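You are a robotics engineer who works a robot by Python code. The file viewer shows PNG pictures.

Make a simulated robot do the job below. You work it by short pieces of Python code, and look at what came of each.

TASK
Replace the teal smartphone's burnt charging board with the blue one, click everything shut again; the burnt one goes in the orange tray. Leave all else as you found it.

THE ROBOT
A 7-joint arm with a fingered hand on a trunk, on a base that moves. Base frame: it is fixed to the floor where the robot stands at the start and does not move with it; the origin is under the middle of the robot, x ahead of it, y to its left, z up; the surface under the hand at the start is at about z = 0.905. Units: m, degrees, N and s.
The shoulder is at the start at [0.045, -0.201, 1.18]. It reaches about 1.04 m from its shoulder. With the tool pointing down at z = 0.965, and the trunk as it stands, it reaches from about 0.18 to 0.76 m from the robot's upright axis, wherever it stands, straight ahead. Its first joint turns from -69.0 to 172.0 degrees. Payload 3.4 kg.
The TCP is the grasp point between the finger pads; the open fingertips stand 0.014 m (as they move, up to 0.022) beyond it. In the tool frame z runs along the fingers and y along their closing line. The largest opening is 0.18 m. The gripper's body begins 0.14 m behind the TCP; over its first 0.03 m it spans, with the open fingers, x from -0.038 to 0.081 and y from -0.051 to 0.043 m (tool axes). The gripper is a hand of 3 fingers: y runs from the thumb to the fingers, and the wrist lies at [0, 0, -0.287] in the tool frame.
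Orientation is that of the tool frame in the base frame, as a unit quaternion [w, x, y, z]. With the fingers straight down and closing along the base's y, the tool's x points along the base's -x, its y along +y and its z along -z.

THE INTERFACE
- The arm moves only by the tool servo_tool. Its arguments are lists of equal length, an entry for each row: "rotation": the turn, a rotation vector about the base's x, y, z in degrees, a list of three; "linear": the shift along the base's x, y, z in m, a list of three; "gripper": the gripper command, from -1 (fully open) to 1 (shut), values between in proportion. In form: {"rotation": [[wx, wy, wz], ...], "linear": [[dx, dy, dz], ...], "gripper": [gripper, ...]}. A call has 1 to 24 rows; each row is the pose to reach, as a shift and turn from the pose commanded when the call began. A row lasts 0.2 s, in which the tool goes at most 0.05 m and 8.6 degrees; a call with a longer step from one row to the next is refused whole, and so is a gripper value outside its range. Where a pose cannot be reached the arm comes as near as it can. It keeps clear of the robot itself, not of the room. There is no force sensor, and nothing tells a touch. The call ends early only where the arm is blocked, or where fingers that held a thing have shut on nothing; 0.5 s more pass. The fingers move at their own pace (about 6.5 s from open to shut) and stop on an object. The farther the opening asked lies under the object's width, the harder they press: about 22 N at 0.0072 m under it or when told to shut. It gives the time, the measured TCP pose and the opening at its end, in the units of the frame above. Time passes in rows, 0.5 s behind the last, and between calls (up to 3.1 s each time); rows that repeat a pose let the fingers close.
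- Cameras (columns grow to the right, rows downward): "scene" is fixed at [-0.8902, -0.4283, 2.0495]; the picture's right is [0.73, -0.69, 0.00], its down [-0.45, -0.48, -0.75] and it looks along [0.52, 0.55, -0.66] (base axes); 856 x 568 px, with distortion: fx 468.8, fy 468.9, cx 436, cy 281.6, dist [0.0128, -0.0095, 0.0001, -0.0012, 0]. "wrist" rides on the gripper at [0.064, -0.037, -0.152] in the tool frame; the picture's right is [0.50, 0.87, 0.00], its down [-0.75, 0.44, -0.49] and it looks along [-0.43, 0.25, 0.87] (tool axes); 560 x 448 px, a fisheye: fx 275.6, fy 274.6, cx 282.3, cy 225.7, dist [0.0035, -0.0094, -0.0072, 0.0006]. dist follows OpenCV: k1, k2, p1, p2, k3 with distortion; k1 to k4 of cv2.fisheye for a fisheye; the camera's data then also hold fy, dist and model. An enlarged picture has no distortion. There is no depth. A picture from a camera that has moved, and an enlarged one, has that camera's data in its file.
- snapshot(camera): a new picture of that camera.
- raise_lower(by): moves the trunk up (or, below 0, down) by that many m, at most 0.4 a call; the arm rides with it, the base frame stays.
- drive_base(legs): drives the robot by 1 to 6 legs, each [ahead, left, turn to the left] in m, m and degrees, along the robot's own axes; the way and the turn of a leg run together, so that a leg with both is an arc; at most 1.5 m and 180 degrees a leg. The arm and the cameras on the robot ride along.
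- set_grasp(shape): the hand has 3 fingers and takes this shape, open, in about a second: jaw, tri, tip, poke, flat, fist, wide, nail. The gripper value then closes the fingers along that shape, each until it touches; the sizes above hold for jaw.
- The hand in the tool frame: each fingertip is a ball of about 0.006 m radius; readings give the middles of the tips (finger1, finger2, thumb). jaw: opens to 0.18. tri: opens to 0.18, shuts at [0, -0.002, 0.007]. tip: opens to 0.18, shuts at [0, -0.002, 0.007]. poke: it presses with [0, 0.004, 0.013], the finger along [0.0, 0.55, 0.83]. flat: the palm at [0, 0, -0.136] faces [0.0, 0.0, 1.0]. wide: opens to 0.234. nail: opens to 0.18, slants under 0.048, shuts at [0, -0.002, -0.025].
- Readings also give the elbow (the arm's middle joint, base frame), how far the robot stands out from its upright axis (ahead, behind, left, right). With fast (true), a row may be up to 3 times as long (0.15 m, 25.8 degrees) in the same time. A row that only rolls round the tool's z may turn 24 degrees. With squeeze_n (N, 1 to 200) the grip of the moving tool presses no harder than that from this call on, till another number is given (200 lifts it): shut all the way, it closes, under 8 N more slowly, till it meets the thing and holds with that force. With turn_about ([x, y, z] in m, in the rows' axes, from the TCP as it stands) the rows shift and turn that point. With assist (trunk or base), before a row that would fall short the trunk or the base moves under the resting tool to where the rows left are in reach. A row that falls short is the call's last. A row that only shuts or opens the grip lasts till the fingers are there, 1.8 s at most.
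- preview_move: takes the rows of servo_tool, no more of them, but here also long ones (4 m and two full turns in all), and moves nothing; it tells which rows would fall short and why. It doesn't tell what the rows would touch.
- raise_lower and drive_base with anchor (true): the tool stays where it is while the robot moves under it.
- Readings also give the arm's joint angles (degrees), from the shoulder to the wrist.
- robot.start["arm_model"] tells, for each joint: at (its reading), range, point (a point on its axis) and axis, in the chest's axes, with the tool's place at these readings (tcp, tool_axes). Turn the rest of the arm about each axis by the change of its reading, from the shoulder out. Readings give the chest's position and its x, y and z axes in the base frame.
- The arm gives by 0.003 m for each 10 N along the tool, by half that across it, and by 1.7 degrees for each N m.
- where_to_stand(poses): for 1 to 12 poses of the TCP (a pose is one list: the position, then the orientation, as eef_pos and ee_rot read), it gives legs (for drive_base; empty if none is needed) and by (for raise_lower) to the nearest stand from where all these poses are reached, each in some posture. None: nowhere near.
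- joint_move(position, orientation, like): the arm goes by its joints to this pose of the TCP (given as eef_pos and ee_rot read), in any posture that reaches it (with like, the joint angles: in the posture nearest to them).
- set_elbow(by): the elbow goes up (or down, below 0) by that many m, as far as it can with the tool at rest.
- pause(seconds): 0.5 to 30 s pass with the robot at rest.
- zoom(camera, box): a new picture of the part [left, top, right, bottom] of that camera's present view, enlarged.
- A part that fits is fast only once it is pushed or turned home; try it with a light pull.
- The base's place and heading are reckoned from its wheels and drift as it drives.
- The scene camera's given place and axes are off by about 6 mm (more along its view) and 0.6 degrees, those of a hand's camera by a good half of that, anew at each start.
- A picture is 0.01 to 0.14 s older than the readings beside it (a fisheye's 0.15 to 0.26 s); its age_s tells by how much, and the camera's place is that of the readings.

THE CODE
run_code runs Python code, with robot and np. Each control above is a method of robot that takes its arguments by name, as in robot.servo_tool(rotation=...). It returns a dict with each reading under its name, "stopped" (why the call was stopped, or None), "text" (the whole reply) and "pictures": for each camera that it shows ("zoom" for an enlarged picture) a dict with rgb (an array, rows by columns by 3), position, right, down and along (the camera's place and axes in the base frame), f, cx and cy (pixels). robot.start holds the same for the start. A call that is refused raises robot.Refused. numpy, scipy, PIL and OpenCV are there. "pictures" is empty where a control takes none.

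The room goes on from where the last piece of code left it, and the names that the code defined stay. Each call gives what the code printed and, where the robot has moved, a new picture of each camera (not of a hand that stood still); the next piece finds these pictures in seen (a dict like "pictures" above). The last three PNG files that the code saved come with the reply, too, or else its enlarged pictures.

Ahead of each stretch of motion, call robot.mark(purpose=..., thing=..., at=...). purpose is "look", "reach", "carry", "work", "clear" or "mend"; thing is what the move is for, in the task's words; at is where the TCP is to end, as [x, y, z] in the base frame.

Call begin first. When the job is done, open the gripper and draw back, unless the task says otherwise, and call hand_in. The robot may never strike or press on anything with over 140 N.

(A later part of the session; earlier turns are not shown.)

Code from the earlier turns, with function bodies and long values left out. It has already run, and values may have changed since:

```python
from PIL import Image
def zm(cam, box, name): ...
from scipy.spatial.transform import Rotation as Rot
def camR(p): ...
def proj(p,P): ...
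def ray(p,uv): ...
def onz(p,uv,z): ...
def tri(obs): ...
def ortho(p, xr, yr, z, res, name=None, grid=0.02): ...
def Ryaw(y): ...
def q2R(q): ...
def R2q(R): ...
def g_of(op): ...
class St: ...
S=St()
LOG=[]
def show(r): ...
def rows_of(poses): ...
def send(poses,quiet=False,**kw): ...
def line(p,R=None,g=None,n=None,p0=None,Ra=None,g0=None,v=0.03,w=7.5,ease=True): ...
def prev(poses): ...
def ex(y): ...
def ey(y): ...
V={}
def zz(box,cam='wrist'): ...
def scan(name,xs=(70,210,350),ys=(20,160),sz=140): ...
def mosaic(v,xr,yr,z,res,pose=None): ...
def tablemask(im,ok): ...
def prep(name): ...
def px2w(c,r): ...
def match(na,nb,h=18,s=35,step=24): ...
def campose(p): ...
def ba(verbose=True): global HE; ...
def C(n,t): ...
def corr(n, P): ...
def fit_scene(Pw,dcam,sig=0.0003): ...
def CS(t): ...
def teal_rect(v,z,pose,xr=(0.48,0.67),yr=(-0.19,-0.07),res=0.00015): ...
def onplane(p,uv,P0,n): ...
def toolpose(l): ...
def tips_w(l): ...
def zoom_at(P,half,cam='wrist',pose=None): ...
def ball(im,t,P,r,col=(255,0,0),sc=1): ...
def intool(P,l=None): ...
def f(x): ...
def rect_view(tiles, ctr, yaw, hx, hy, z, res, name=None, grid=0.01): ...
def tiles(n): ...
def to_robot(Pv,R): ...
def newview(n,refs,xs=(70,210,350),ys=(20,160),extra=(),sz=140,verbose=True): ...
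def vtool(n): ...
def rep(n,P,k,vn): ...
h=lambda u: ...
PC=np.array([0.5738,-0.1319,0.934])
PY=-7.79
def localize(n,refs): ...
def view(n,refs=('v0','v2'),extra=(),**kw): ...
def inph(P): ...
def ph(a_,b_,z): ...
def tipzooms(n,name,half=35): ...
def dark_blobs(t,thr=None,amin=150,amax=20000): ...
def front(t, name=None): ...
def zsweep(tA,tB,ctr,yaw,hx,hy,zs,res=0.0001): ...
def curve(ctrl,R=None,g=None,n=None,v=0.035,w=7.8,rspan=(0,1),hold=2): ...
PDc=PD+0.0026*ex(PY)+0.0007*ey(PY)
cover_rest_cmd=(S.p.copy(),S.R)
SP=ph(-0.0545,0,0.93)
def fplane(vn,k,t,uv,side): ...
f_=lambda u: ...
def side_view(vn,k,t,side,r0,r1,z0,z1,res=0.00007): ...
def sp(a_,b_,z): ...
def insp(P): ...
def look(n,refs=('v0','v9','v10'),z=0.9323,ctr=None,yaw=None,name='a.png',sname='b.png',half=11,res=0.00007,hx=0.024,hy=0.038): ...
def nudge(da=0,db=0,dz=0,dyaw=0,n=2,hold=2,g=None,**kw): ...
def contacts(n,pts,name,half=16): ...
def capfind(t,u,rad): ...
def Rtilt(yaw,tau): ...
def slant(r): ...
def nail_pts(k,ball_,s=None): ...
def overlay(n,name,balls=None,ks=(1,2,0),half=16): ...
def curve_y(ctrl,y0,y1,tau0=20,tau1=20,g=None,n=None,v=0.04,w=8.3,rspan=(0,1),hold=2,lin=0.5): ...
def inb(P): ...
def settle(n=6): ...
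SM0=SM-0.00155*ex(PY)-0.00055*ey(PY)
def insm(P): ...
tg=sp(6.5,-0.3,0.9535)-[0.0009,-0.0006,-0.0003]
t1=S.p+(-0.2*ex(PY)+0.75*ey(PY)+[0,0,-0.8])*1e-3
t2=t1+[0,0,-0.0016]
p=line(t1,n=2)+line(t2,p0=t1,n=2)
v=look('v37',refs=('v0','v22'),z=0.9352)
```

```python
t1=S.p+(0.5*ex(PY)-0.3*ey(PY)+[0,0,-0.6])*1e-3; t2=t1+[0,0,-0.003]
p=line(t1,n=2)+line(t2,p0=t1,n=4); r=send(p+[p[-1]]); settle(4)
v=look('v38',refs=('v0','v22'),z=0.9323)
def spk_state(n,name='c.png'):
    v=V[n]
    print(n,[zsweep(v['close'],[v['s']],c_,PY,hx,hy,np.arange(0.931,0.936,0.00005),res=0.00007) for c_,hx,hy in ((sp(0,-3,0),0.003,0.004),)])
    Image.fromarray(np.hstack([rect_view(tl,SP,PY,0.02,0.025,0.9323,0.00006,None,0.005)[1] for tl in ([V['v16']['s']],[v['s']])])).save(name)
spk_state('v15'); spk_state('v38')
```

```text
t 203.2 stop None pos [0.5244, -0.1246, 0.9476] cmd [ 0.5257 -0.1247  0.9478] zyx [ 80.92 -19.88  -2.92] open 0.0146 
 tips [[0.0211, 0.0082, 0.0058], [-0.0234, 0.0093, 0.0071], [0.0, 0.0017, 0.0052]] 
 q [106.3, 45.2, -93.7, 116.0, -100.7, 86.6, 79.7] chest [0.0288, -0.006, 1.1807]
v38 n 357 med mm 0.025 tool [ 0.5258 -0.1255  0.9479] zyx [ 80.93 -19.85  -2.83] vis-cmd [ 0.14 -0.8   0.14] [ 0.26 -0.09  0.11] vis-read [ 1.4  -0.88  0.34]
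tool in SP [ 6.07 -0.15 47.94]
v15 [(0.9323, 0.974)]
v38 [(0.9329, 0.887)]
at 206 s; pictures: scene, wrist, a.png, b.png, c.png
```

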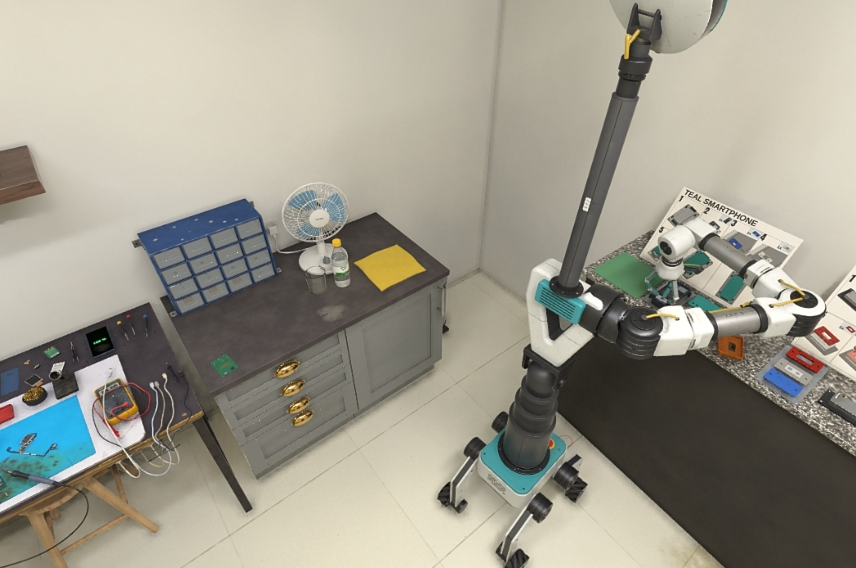

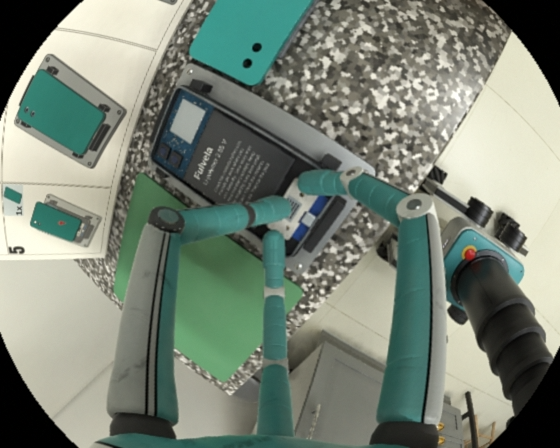

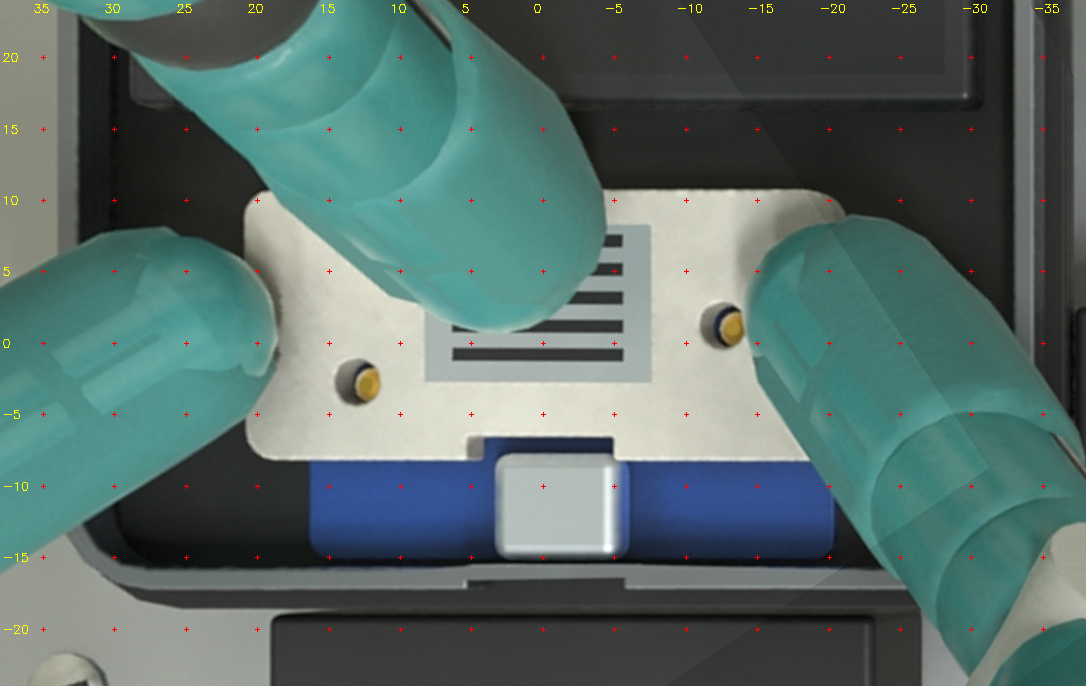

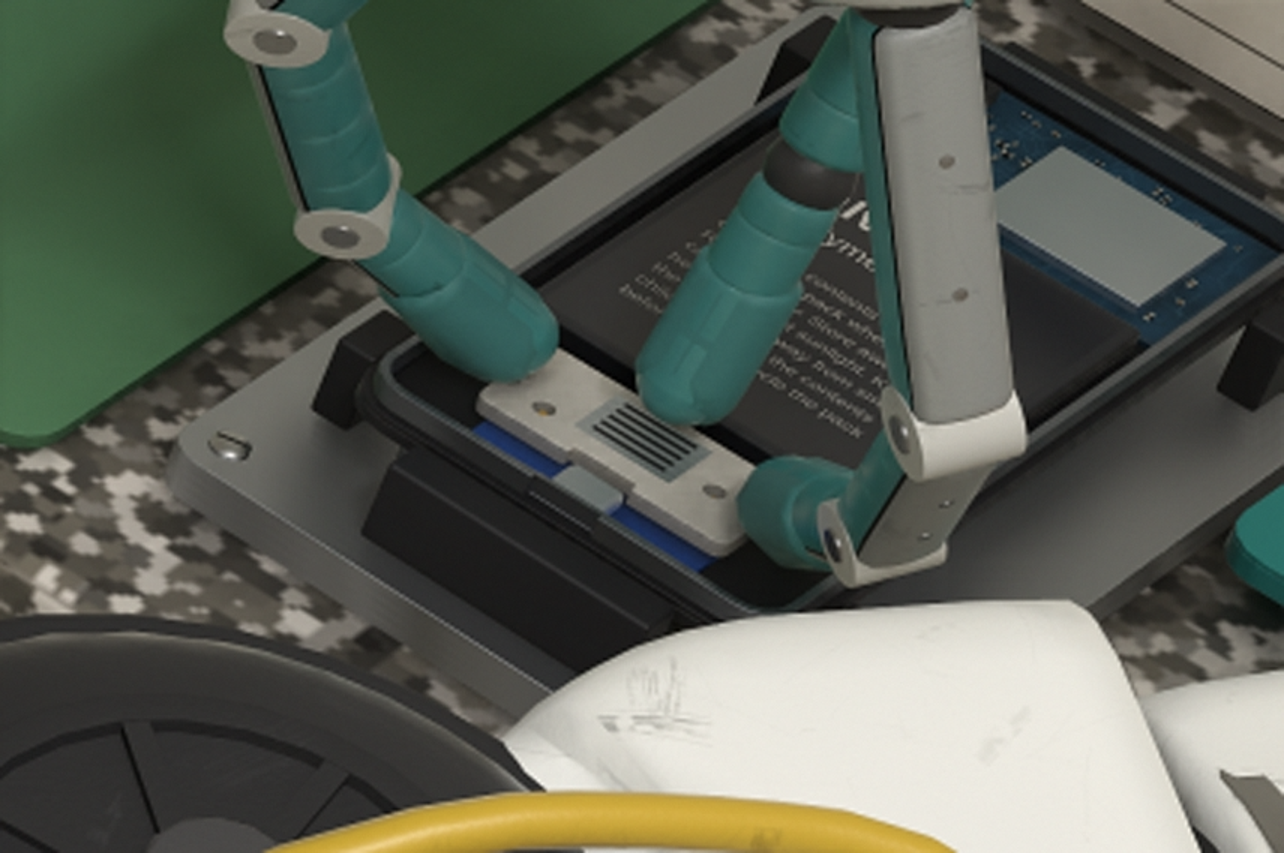

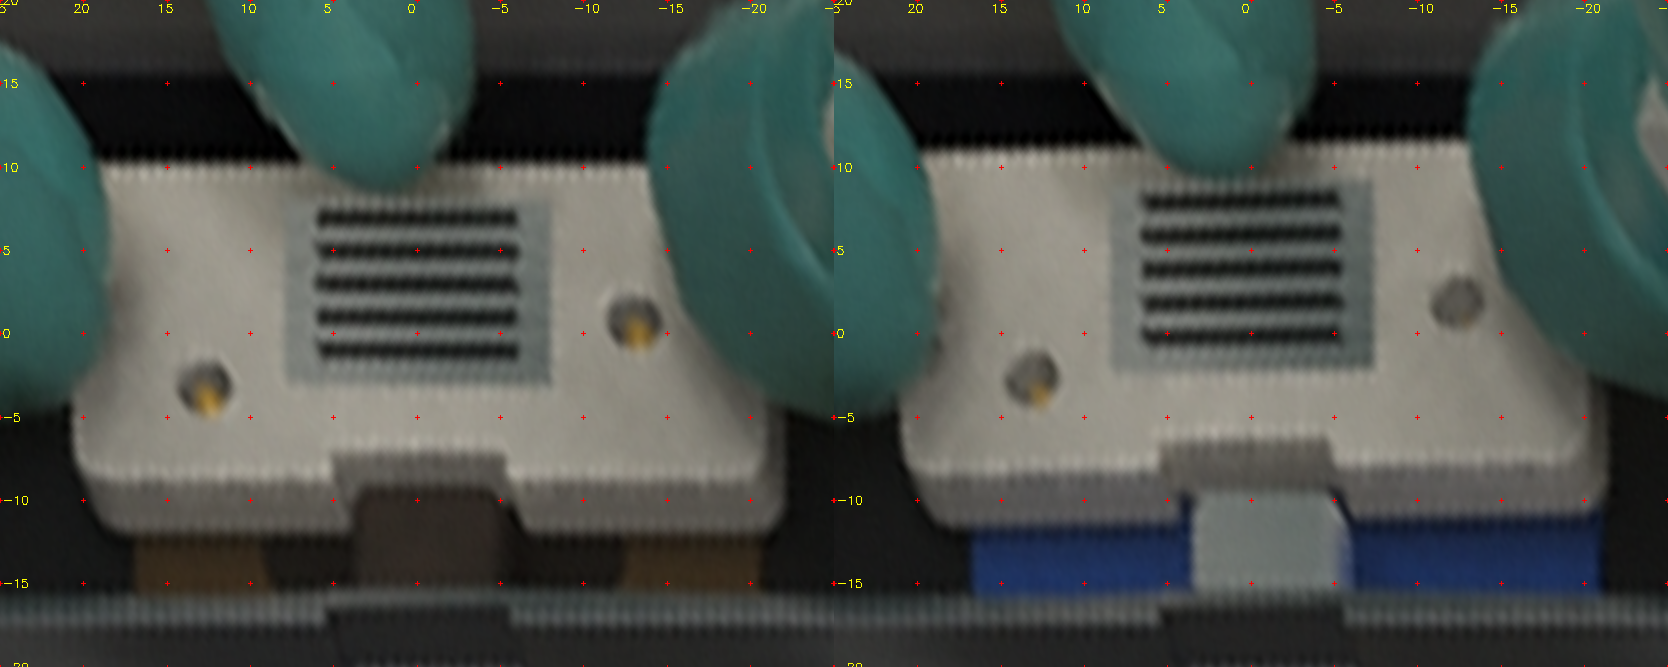

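```python
spk_neutral=S.p.copy()
robot.mark(purpose='work',thing="speaker that covers the charging board",at=(S.p-[0,0,0.005]).tolist())
r=nudge(-0.8,0,-5.5,n=6,hold=2); settle(4)
v=look('v39',refs=('v0','v22'),z=0.9323); spk_state('v39')
```

```text
t 208.0 stop None pos [0.5225, -0.1238, 0.9468] cmd [ 0.5249 -0.1246  0.9423] zyx [ 80.96 -19.98  -2.67] open 0.0149 
 tips [[0.0234, 0.0059, 0.0072], [-0.0229, 0.0063, 0.0065], [0.0, 0.0017, 0.0052]] 
 q [106.0, 45.2, -93.7, 116.2, -101.0, 86.5, 79.8] chest [0.0288, -0.0046, 1.1805]
v39 n 353 med mm 0.019 tool [ 0.5242 -0.1249  0.9459] zyx [ 80.94 -19.86  -2.74] vis-cmd [-0.64 -0.28  3.58] [ 0.34 -0.09  0.12] vis-read [ 1.73 -1.06 -0.92]
tool in SP [ 4.43  0.26 45.88]
v39 [(0.9358, 0.824)]
at 211 s; pictures: scene, wrist, a.png, b.png, c.png
```

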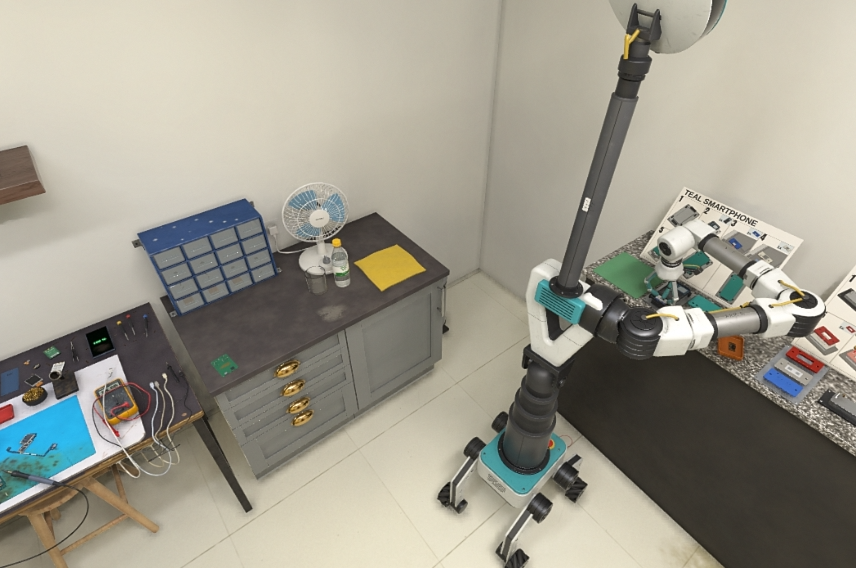

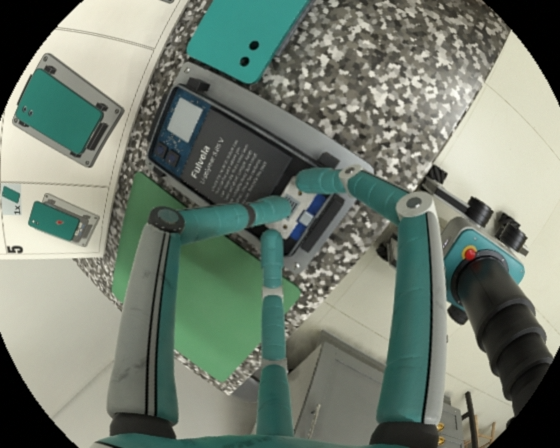

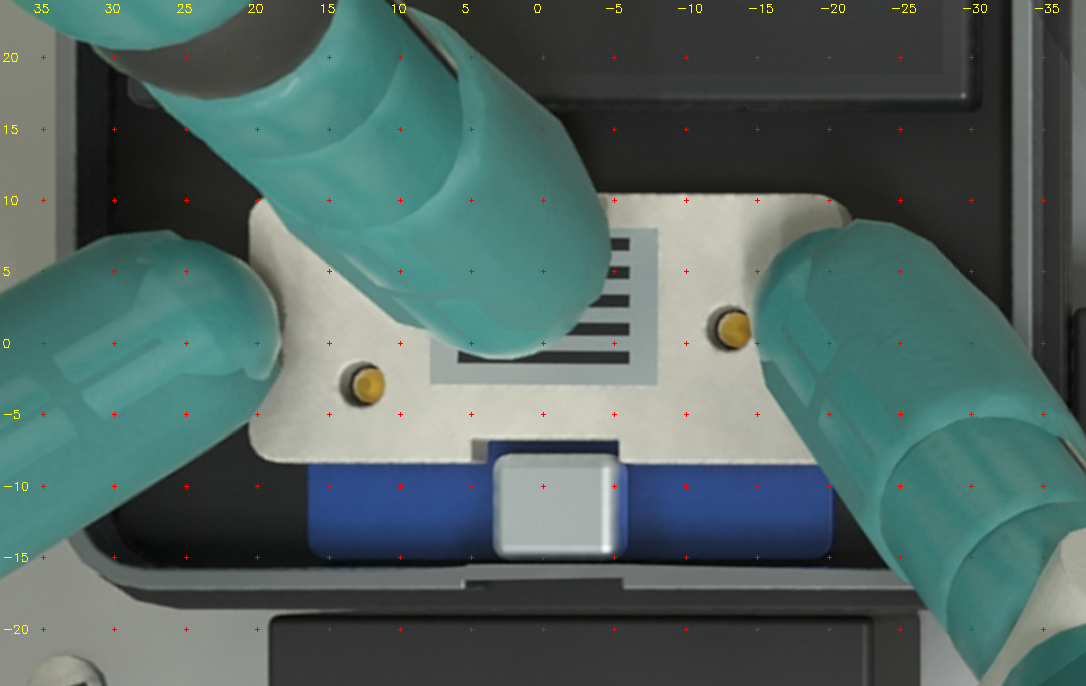

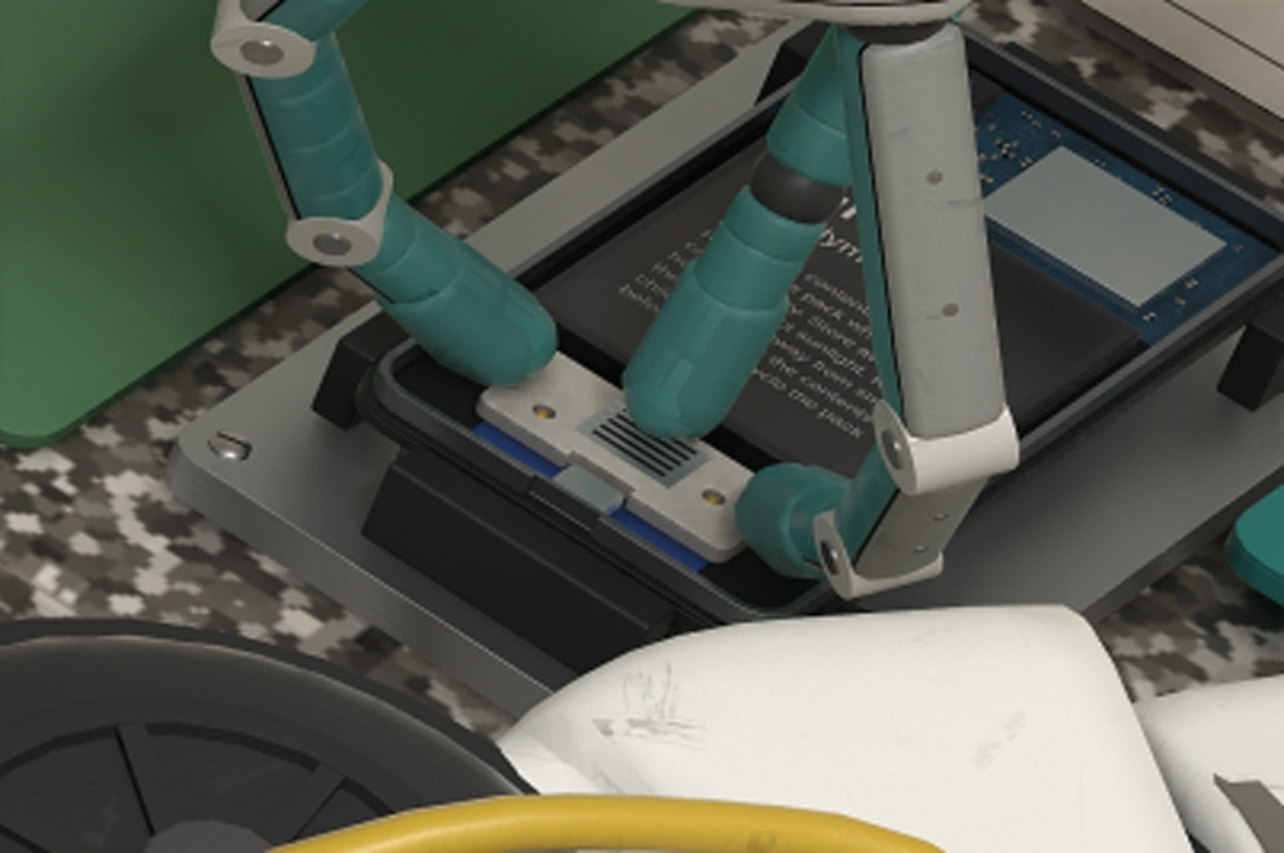

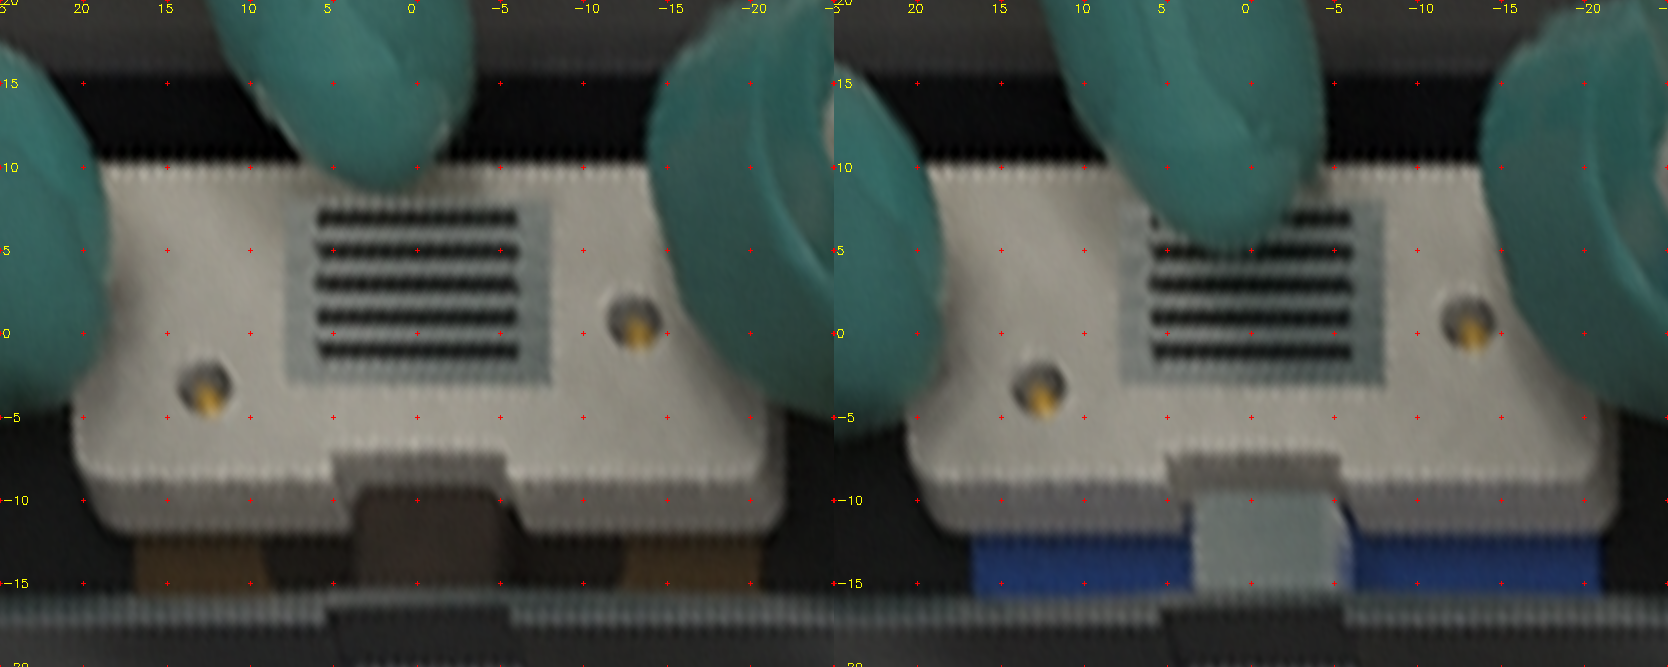

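```python
tg=np.array([0.5256,-0.1247,0.9476])
robot.mark(purpose='work',thing='speaker (light pull to check the click)',at=[float(x) for x in tg])
p=line(tg,n=4); send(p+[p[-1]],squeeze_n=2.5)
v=look('v40',refs=('v0','v22','v39'))
spk_state('v40')
for l in LOG[-14:]: print(np.round(l[0],4),round(l[2],3),l[3]['eef_pos'],l[3]['opening'])
```

```text
t 212.5 stop None pos [0.5235, -0.125, 0.948] cmd [ 0.5256 -0.1247  0.9476] zyx [ 80.86 -19.79  -2.84] open 0.0167 
 tips [[0.0218, 0.0082, 0.0066], [-0.0239, 0.0099, 0.0062], [0.0007, -0.0011, 0.006]] 
 q [106.1, 45.2, -93.6, 116.1, -100.8, 86.7, 79.7] chest [0.0284, -0.0042, 1.1803]
v40 n 573 med mm 0.019 tool [ 0.526  -0.1259  0.9471] zyx [ 80.9  -19.84  -2.84] vis-cmd [ 0.36 -1.18 -0.53] [ 0.26 -0.07  0.09] vis-read [ 2.46 -0.88 -0.93]
tool in SP [ 6.29 -0.51 47.07]
v40 [(0.9322, 0.968)]
[ 0.5211 -0.1239  0.946 ] 1.0 [0.5199, -0.1225, 0.9464] 0.0147
[ 0.5211 -0.124   0.9448] 1.0 [0.5205, -0.1229, 0.9457] 0.0147
[ 0.5223 -0.1241  0.9448] 1.0 [0.5209, -0.1234, 0.9459] 0.0151
[ 0.5253 -0.1245  0.946 ] 0.556 [0.5236, -0.1242, 0.9459] 0.0409
[ 0.5252 -0.1251  0.951 ] 0.656 [0.524, -0.1244, 0.9513] 0.0304
[ 0.5252 -0.1251  0.9425] 0.656 [0.5229, -0.1243, 0.9456] 0.0303
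[ 0.5302 -0.0128  0.9324] 0.459 [0.5314, -0.0135, 0.9333] 0.0496
[ 0.5298 -0.0117  0.9287] 0.459 [0.5298, -0.0131, 0.9293] 0.0496
[ 0.5298 -0.0117  0.9287] 1.0 [0.5297, -0.0131, 0.9293] 0.0147
[ 0.5253 -0.1251  0.9538] 1.0 [0.5254, -0.1239, 0.9535] 0.0147
[ 0.5252 -0.1243  0.9514] 1.0 [0.5242, -0.124, 0.9517] 0.0147
[ 0.5257 -0.1247  0.9478] 1.0 [0.5244, -0.1246, 0.9476] 0.0146
[ 0.5249 -0.1246  0.9423] 1.0 [0.5225, -0.1238, 0.9468] 0.0149
[ 0.5256 -0.1247  0.9476] 1.0 [0.5235, -0.125, 0.948] 0.0167
at 215 s; pictures: scene, wrist, a.png, b.png, c.png
```

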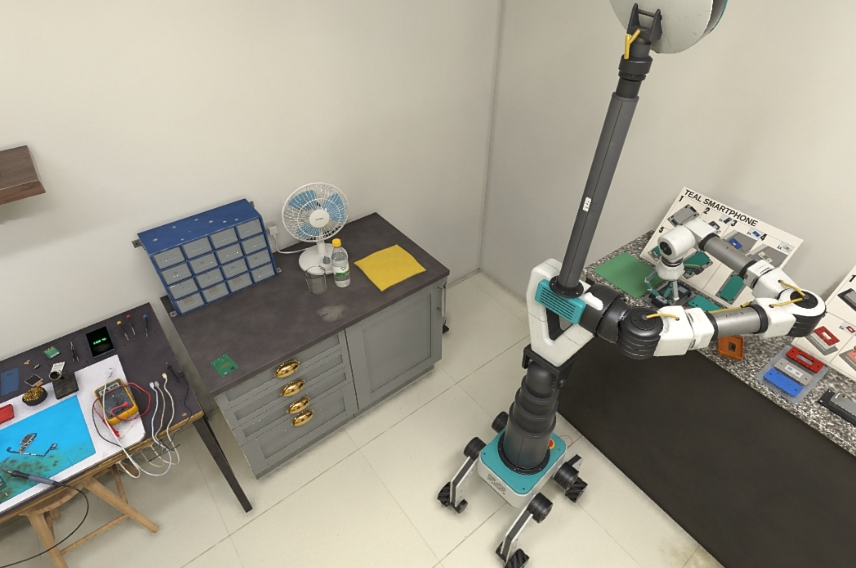

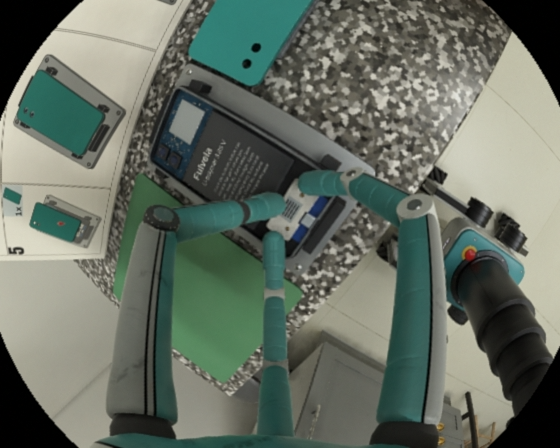

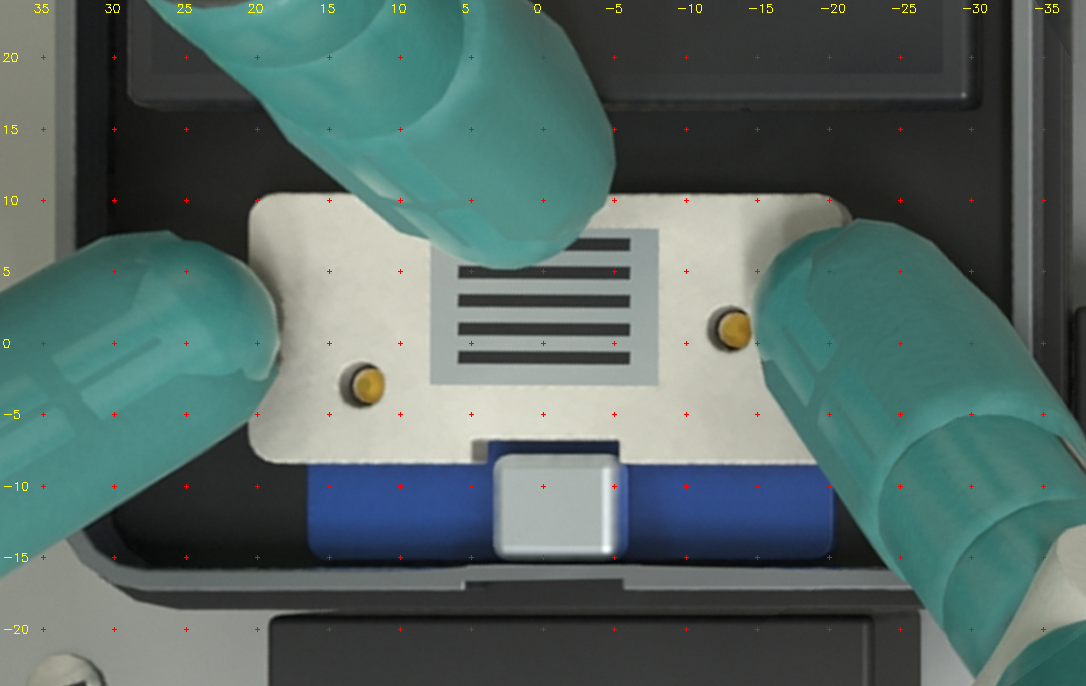

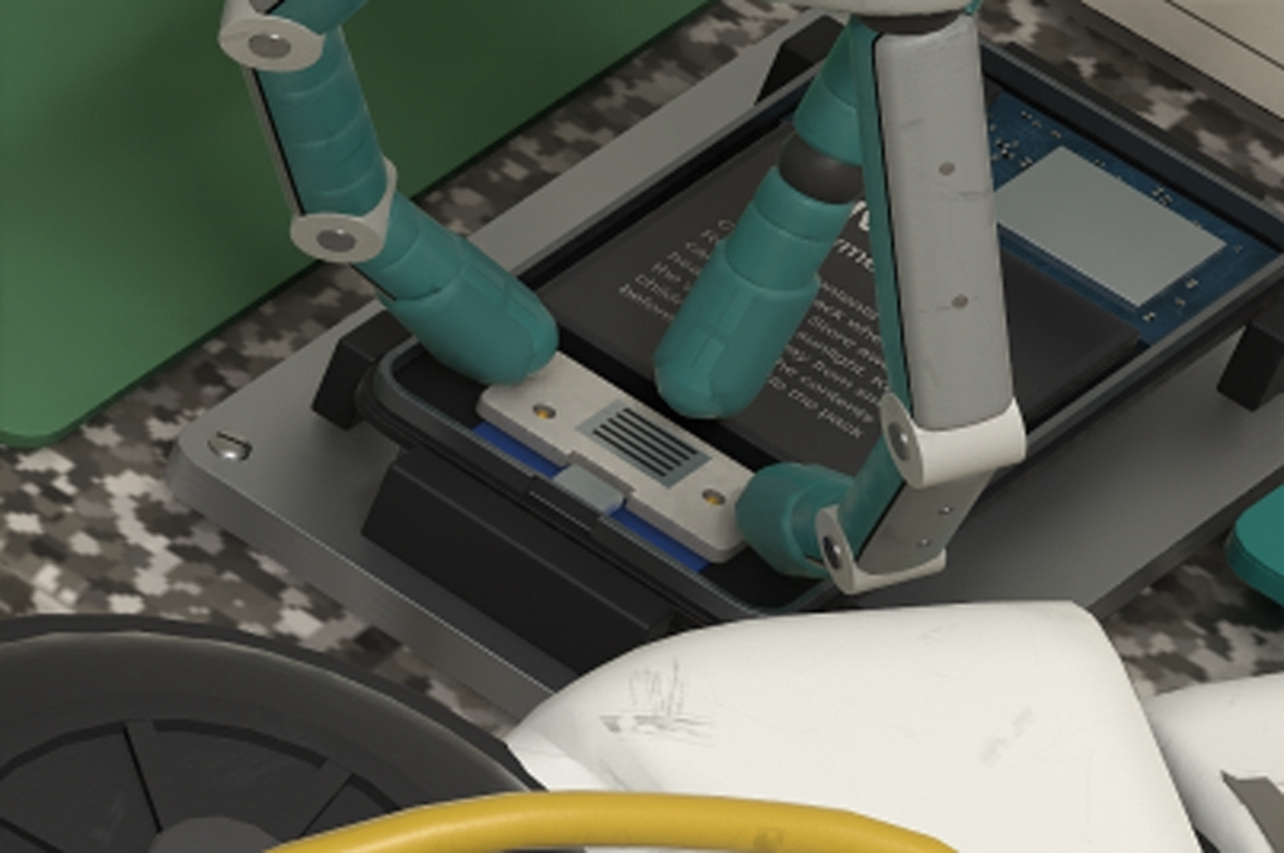

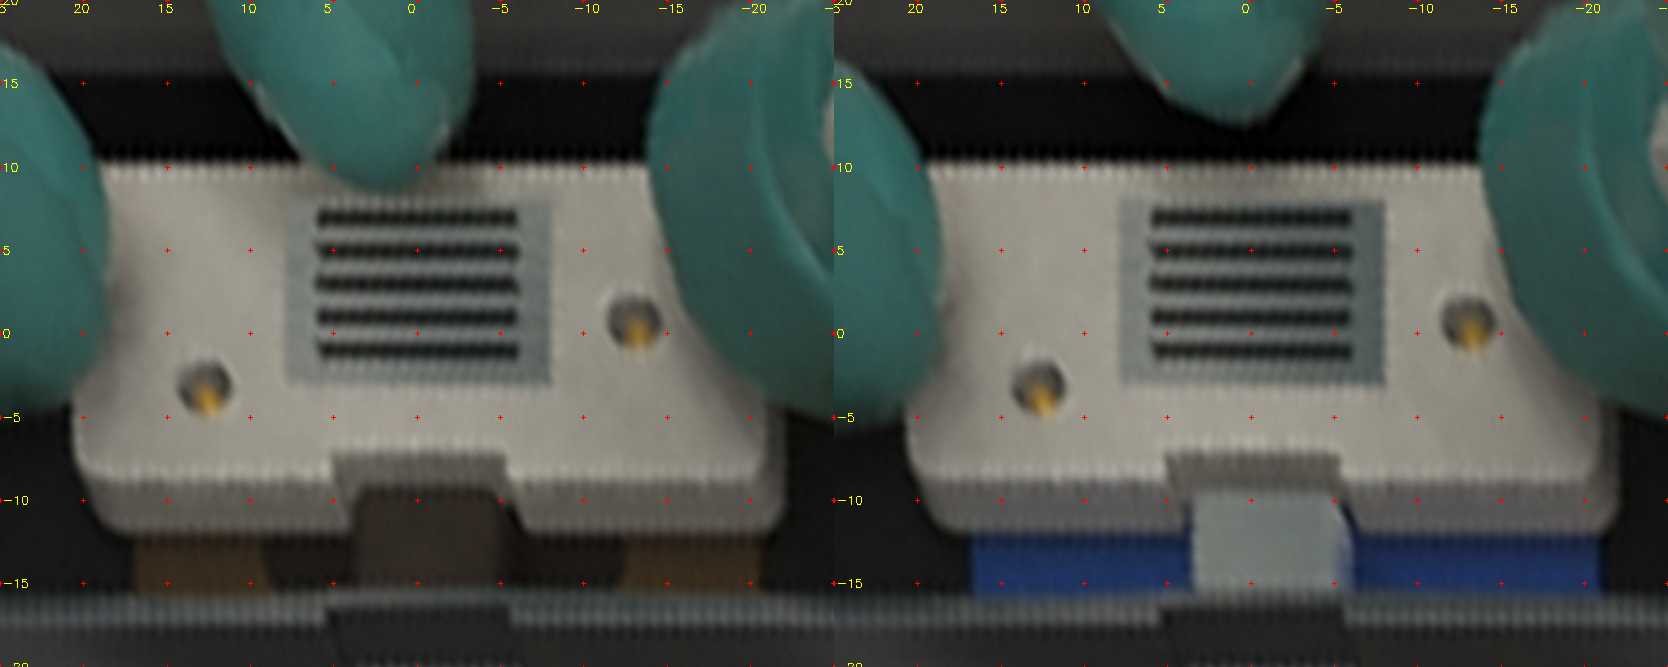

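```python
for i,l in enumerate(LOG):
    print(i,np.round(l[0],4),np.round(l[1].as_euler('ZYX',degrees=True),1),round(l[2],3),l[3]['t'],l[3]['eef_pos'],l[3]['opening'],l[3]['shape'],l[3]['fingertips'])
print(PDc, inph(PDc), inph(cover_rest_cmd[0]) if isinstance(cover_rest_cmd,tuple) else cover_rest_cmd)
rect_view(tiles('v9'),PDc,PY,0.075,0.11,0.9192,0.00018,'a.png',0.01)
rect_view(tiles('v10'),PC,PY,0.10,0.07,0.928,0.00018,'b.png',0.01)
print(V.keys())
```

```text
[[0.0339, 0.0205, 0.0072], [-0.0359, 0.0207, 0.0066], [0.0009, -0.0598, 0.0069]]
11 [ 0.5869 -0.2646  0.9237] [-97.8   0.  180. ] -0.356 33.7 [0.5867, -0.2643, 0.9242] 0.1212 jaw [[0.0583, 0.0333, 0.0073], [-0.0578, 0.033, 0.0062], [-0.0001, -0.0678, 0.0075]]
12 [ 0.5749 -0.2526  0.9737] [-97.8   0.  180. ] -0.356 35.2 [0.5738, -0.2511, 0.9732] 0.1212 jaw [[0.0583, 0.0333, 0.0073], [-0.0578, 0.033, 0.0062], [0.0004, -0.0674, 0.0076]]
13 [ 0.5198 -0.1245  0.958 ] [ -97.5    0.  -180. ] 0.689 41.0 [0.519, -0.1243, 0.9598] 0.0279 nail [[0.0175, 0.0115, -0.0247], [-0.0182, 0.0094, -0.0245], [-0.0003, -0.02, -0.0252]]
14 [ 0.522  -0.1241  0.9164] [ -97.7    0.  -180. ] 0.489 42.7 [0.5211, -0.1235, 0.9162] 0.0459 nail [[0.0249, 0.014, -0.0253], [-0.0244, 0.0153, -0.025], [-0.0007, -0.0296, -0.0259]]
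15 [ 0.5243 -0.1246  0.9115] [ -97.7    0.  -180. ] 0.489 43.8 [0.523, -0.1234, 0.9132] 0.0457 nail [[0.0249, 0.014, -0.0253], [-0.0244, 0.0153, -0.025], [-0.0008, -0.0278, -0.026]]
16 [ 0.5243 -0.1246  0.9115] [ -97.7    0.  -180. ] 1.0 46.0 [0.5238, -0.1228, 0.9134] 0.0234 nail [[0.0241, 0.0131, -0.0254], [-0.0238, 0.0142, -0.0249], [0.0004, -0.007, -0.0264]]
17 [ 0.5243 -0.1246  0.9235] [ -97.7    0.  -180. ] 1.0 47.3 [0.5231, -0.1235, 0.9217] 0.0102 nail [[0.0176, 0.0104, -0.0239], [-0.0175, 0.0111, -0.0254], [0.0005, -0.0033, -0.0255]]
18 [ 0.5263 -0.1243  0.968 ] [-97.6   0.  180. ] 0.467 49.0 [0.526, -0.1238, 0.9676] 0.0482 nail [[0.0259, 0.0144, -0.0252], [-0.0256, 0.0151, -0.0251], [0.0002, -0.0312, -0.0247]]
19 [ 0.5298 -0.1256  0.9564] [ -97.8    0.  -160. ] 0.459 54.8 [0.5288, -0.1247, 0.9561] 0.0492 jaw [[0.0257, 0.0149, 0.0073], [-0.0266, 0.0156, 0.0081], [-0.0007, -0.0313, 0.0075]]
20 [ 0.5298 -0.1253  0.9481] [ -97.8    0.  -160. ] 0.459 55.9 [0.5288, -0.1244, 0.9491] 0.0492 jaw [[0.0257, 0.0149, 0.0073], [-0.0266, 0.0156, 0.0081], [-0.0007, -0.0313, 0.0075]]
21 [ 0.5298 -0.1253  0.9481] [ -97.8    0.  -160. ] 1.0 61.3 [0.5271, -0.1245, 0.9472] 0.0188 jaw [[0.0225, 0.011, 0.0068], [-0.0233, 0.0097, 0.0073], [-0.0006, 0.0055, 0.0024]]
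22 [ 0.5298 -0.1253  0.9456] [ -97.8    0.  -160. ] 1.0 68.0 [0.5259, -0.124, 0.947] 0.0175 jaw [[0.0235, 0.0082, 0.0061], [-0.0224, 0.0091, 0.0054], [-0.0002, 0.0096, 0.0007]]
23 [ 0.5239 -0.1245  0.9451] [ -97.8    0.  -160. ] 1.0 73.2 [0.5222, -0.1239, 0.9465] 0.0166 jaw [[0.0219, 0.0069, 0.0062], [-0.0226, 0.0057, 0.0064], [-0.0002, 0.0096, 0.0007]]
24 [ 0.5239 -0.1245  0.9591] [ -97.8    0.  -160. ] 1.0 79.9 [0.5233, -0.1241, 0.9582] 0.0164 jaw [[0.0229, 0.006, 0.0062], [-0.0226, 0.0057, 0.0064], [-0.0002, 0.0096, 0.0007]]
25 [ 0.5261 -0.012   0.9249] [ -97.8    0.  -160. ] 1.0 85.4 [0.5256, -0.0107, 0.9261] 0.0164 jaw [[0.0229, 0.006, 0.0062], [-0.0226, 0.0057, 0.0064], [-0.0002, 0.0096, 0.0007]]
26 [ 0.529  -0.0124  0.9264] [ -97.8    0.  -160. ] 0.467 90.5 [0.5278, -0.0094, 0.9273] 0.047 jaw [[0.0265, 0.0156, 0.0074], [-0.0257, 0.0152, 0.0076], [-0.0001, -0.0304, 0.0067]]
27 [ 0.5251 -0.1248  0.9496] [ -97.8    0.  -160. ] 0.533 93.9 [0.524, -0.124, 0.9492] 0.0423 jaw [[0.0227, 0.0127, 0.0071], [-0.0235, 0.0137, 0.0073], [-0.0002, -0.0285, 0.0072]]
28 [ 0.5251 -0.125   0.9453] [ -97.8    0.  -160. ] 0.533 95.1 [0.5228, -0.1237, 0.9465] 0.0424 jaw [[0.0227, 0.0127, 0.0071], [-0.023, 0.0134, 0.0069], [-0.0002, -0.0285, 0.0072]]
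29 [ 0.5251 -0.125   0.9453] [ -97.8    0.  -160. ] 1.0 100.5 [0.5219, -0.1238, 0.9464] 0.0155 jaw [[0.021, 0.0102, 0.0072], [-0.0219, 0.0104, 0.0076], [0.0002, 0.0018, 0.0039]]
30 [ 0.5227 -0.1247  0.96  ] [ -97.8    0.  -160. ] 1.0 106.6 [0.5212, -0.1229, 0.9596] 0.0155 jaw [[0.0208, 0.0078, 0.0067], [-0.0209, 0.0084, 0.0071], [0.0002, 0.0018, 0.0039]]
31 [ 0.4919 -0.3666  0.9276] [  17.8    0.  -160. ] 1.0 116.0 [0.4914, -0.3655, 0.9277] 0.0155 jaw [[0.0208, 0.0078, 0.0067], [-0.0209, 0.0084, 0.0071], [0.0002, 0.0018, 0.0039]]
32 [ 0.4919 -0.3666  0.9276] [  17.8    0.  -160. ] 0.533 120.4 [0.4913, -0.3654, 0.928] 0.0429 jaw [[0.0225, 0.0142, 0.0072], [-0.024, 0.0138, 0.0074], [0.0004, -0.0287, 0.0069]]
33 [ 0.5777 -0.0102  0.9326] [  71.3   -0.  -160. ] 0.533 125.3 [0.578, -0.0093, 0.9316] 0.0433 jaw [[0.0239, 0.0139, 0.0067], [-0.024, 0.0138, 0.0074], [0.0004, -0.0287, 0.0069]]
34 [ 0.5771 -0.0083  0.926 ] [  71.3   -0.  -160. ] 0.533 126.9 [0.576, -0.0083, 0.9268] 0.0418 jaw [[0.0232, 0.0127, 0.0072], [-0.0232, 0.0137, 0.0062], [0.0004, -0.0287, 0.0069]]
35 [ 0.5771 -0.0083  0.926 ] [  71.3   -0.  -160. ] 1.0 132.2 [0.5758, -0.0084, 0.9257] 0.0147 jaw [[0.019, 0.0088, 0.007], [-0.0196, 0.0083, 0.0072], [0.0003, -0.0013, 0.0052]]
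36 [ 0.5771 -0.0083  0.951 ] [  71.3   -0.  -160. ] 1.0 137.4 [0.5764, -0.0071, 0.9509] 0.0147 jaw [[0.019, 0.0088, 0.007], [-0.0196, 0.0083, 0.0072], [0.0003, -0.0013, 0.0052]]
37 [ 0.5213 -0.1243  0.9514] [ -98.2    0.  -160. ] 1.0 147.7 [0.521, -0.1242, 0.9506] 0.0147 jaw [[0.019, 0.0088, 0.007], [-0.0196, 0.0083, 0.0072], [0.0003, -0.0013, 0.0052]]
38 [ 0.5216 -0.1237  0.9492] [ -98.2    0.  -160. ] 1.0 154.2 [0.5214, -0.1228, 0.9498] 0.0147 jaw [[0.019, 0.0088, 0.007], [-0.0196, 0.0083, 0.0072], [0.0003, -0.0013, 0.0052]]
39 [ 0.5211 -0.1239  0.946 ] [ -98.2    0.  -160. ] 1.0 160.3 [0.5199, -0.1225, 0.9464] 0.0147 jaw [[0.019, 0.0088, 0.007], [-0.0196, 0.0083, 0.0072], [0.0003, -0.0013, 0.0052]]
40 [ 0.5211 -0.124   0.9448] [ -98.2    0.  -160. ] 1.0 166.4 [0.5205, -0.1229, 0.9457] 0.0147 jaw [[0.0189, 0.0072, 0.0071], [-0.0196, 0.0083, 0.0072], [0.0003, -0.0013, 0.0052]]
41 [ 0.5223 -0.1241  0.9448] [ -98.2    0.  -160. ] 1.0 167.4 [0.5209, -0.1234, 0.9459] 0.0151 jaw [[0.0195, 0.0078, 0.0072], [-0.0196, 0.0083, 0.0072], [0.0001, -0.0032, 0.0062]]
42 [ 0.5253 -0.1245  0.946 ] [ -98.2    0.  -160. ] 0.556 170.3 [0.5236, -0.1242, 0.9459] 0.0409 jaw [[0.0241, 0.0142, 0.0078], [-0.024, 0.0136, 0.0075], [0.0, -0.0264, 0.0076]]
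43 [ 0.5252 -0.1251  0.951 ] [ -98.2    0.  -160. ] 0.656 172.1 [0.524, -0.1244, 0.9513] 0.0304 jaw [[0.0186, 0.0107, 0.0068], [-0.019, 0.0115, 0.0066], [-0.0002, -0.0219, 0.0082]]
44 [ 0.5252 -0.1251  0.9425] [ -98.2    0.  -160. ] 0.656 173.8 [0.5229, -0.1243, 0.9456] 0.0303 jaw [[0.0187, 0.0093, 0.0069], [-0.0192, 0.0098, 0.0073], [-0.0002, -0.0219, 0.0082]]
45 [ 0.5302 -0.0128  0.9324] [ -98.2    0.  -160. ] 0.459 177.1 [0.5314, -0.0135, 0.9333] 0.0496 jaw [[0.026, 0.0156, 0.007], [-0.0269, 0.0158, 0.0065], [0.0, -0.0312, 0.0075]]
46 [ 0.5298 -0.0117  0.9287] [ -98.2    0.  -160. ] 0.459 178.1 [0.5298, -0.0131, 0.9293] 0.0496 jaw [[0.026, 0.0156, 0.007], [-0.0269, 0.0158, 0.0065], [0.0, -0.0312, 0.0075]]
47 [ 0.5298 -0.0117  0.9287] [ -98.2    0.  -160. ] 1.0 183.4 [0.5297, -0.0131, 0.9293] 0.0147 jaw [[0.0211, 0.0082, 0.0058], [-0.0241, 0.01, 0.0064], [0.0, 0.0017, 0.0052]]
48 [ 0.5253 -0.1251  0.9538] [ -98.6    0.  -160. ] 1.0 189.9 [0.5254, -0.1239, 0.9535] 0.0147 jaw [[0.0211, 0.0082, 0.0058], [-0.0241, 0.01, 0.0064], [0.0, 0.0017, 0.0052]]
49 [ 0.5252 -0.1243  0.9514] [ -98.6    0.  -160. ] 1.0 196.5 [0.5242, -0.124, 0.9517] 0.0147 jaw [[0.0211, 0.0082, 0.0058], [-0.0241, 0.01, 0.0064], [0.0, 0.0017, 0.0052]]
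50 [ 0.5257 -0.1247  0.9478] [ -98.6    0.  -160. ] 1.0 203.2 [0.5244, -0.1246, 0.9476] 0.0146 jaw [[0.0211, 0.0082, 0.0058], [-0.0234, 0.0093, 0.0071], [0.0, 0.0017, 0.0052]]
51 [ 0.5249 -0.1246  0.9423] [ -98.6    0.  -160. ] 1.0 208.0 [0.5225, -0.1238, 0.9468] 0.0149 jaw [[0.0234, 0.0059, 0.0072], [-0.0229, 0.0063, 0.0065], [0.0, 0.0017, 0.0052]]
52 [ 0.5256 -0.1247  0.9476] [ -98.6    0.  -160. ] 1.0 212.5 [0.5235, -0.125, 0.948] 0.0167 jaw [[0.0218, 0.0082, 0.0066], [-0.0239, 0.0099, 0.0062], [0.0007, -0.0011, 0.006]]
[ 0.6057 -0.2667  0.    ] [ 0.0498 -0.1292  0.    ] [ 0.031  -0.1297  0.9237]
dict_keys(['v1', 'v0', 'v2', 'v3', 'v4', 'v5', 'v6', 'v7', 'v8', 'v9', 'v10', 'v11', 'v12', 'v13', 'v14', 'v15', 'v16a', 'v16', 'v17', 'v18', 'v19', 'v20', 'v21', 'v22', 'v23a', 'v23', 'v24', 'v25', 'v26', 'v27a', 'v27', 'v28', 'v29', 'v30', 'v31', 'v32', 'v33', 'v34', 'v35a', 'v35', 'v36', 'v37', 'v38', 'v39', 'v40'])
at 215 s; pictures: a.png, b.png
```

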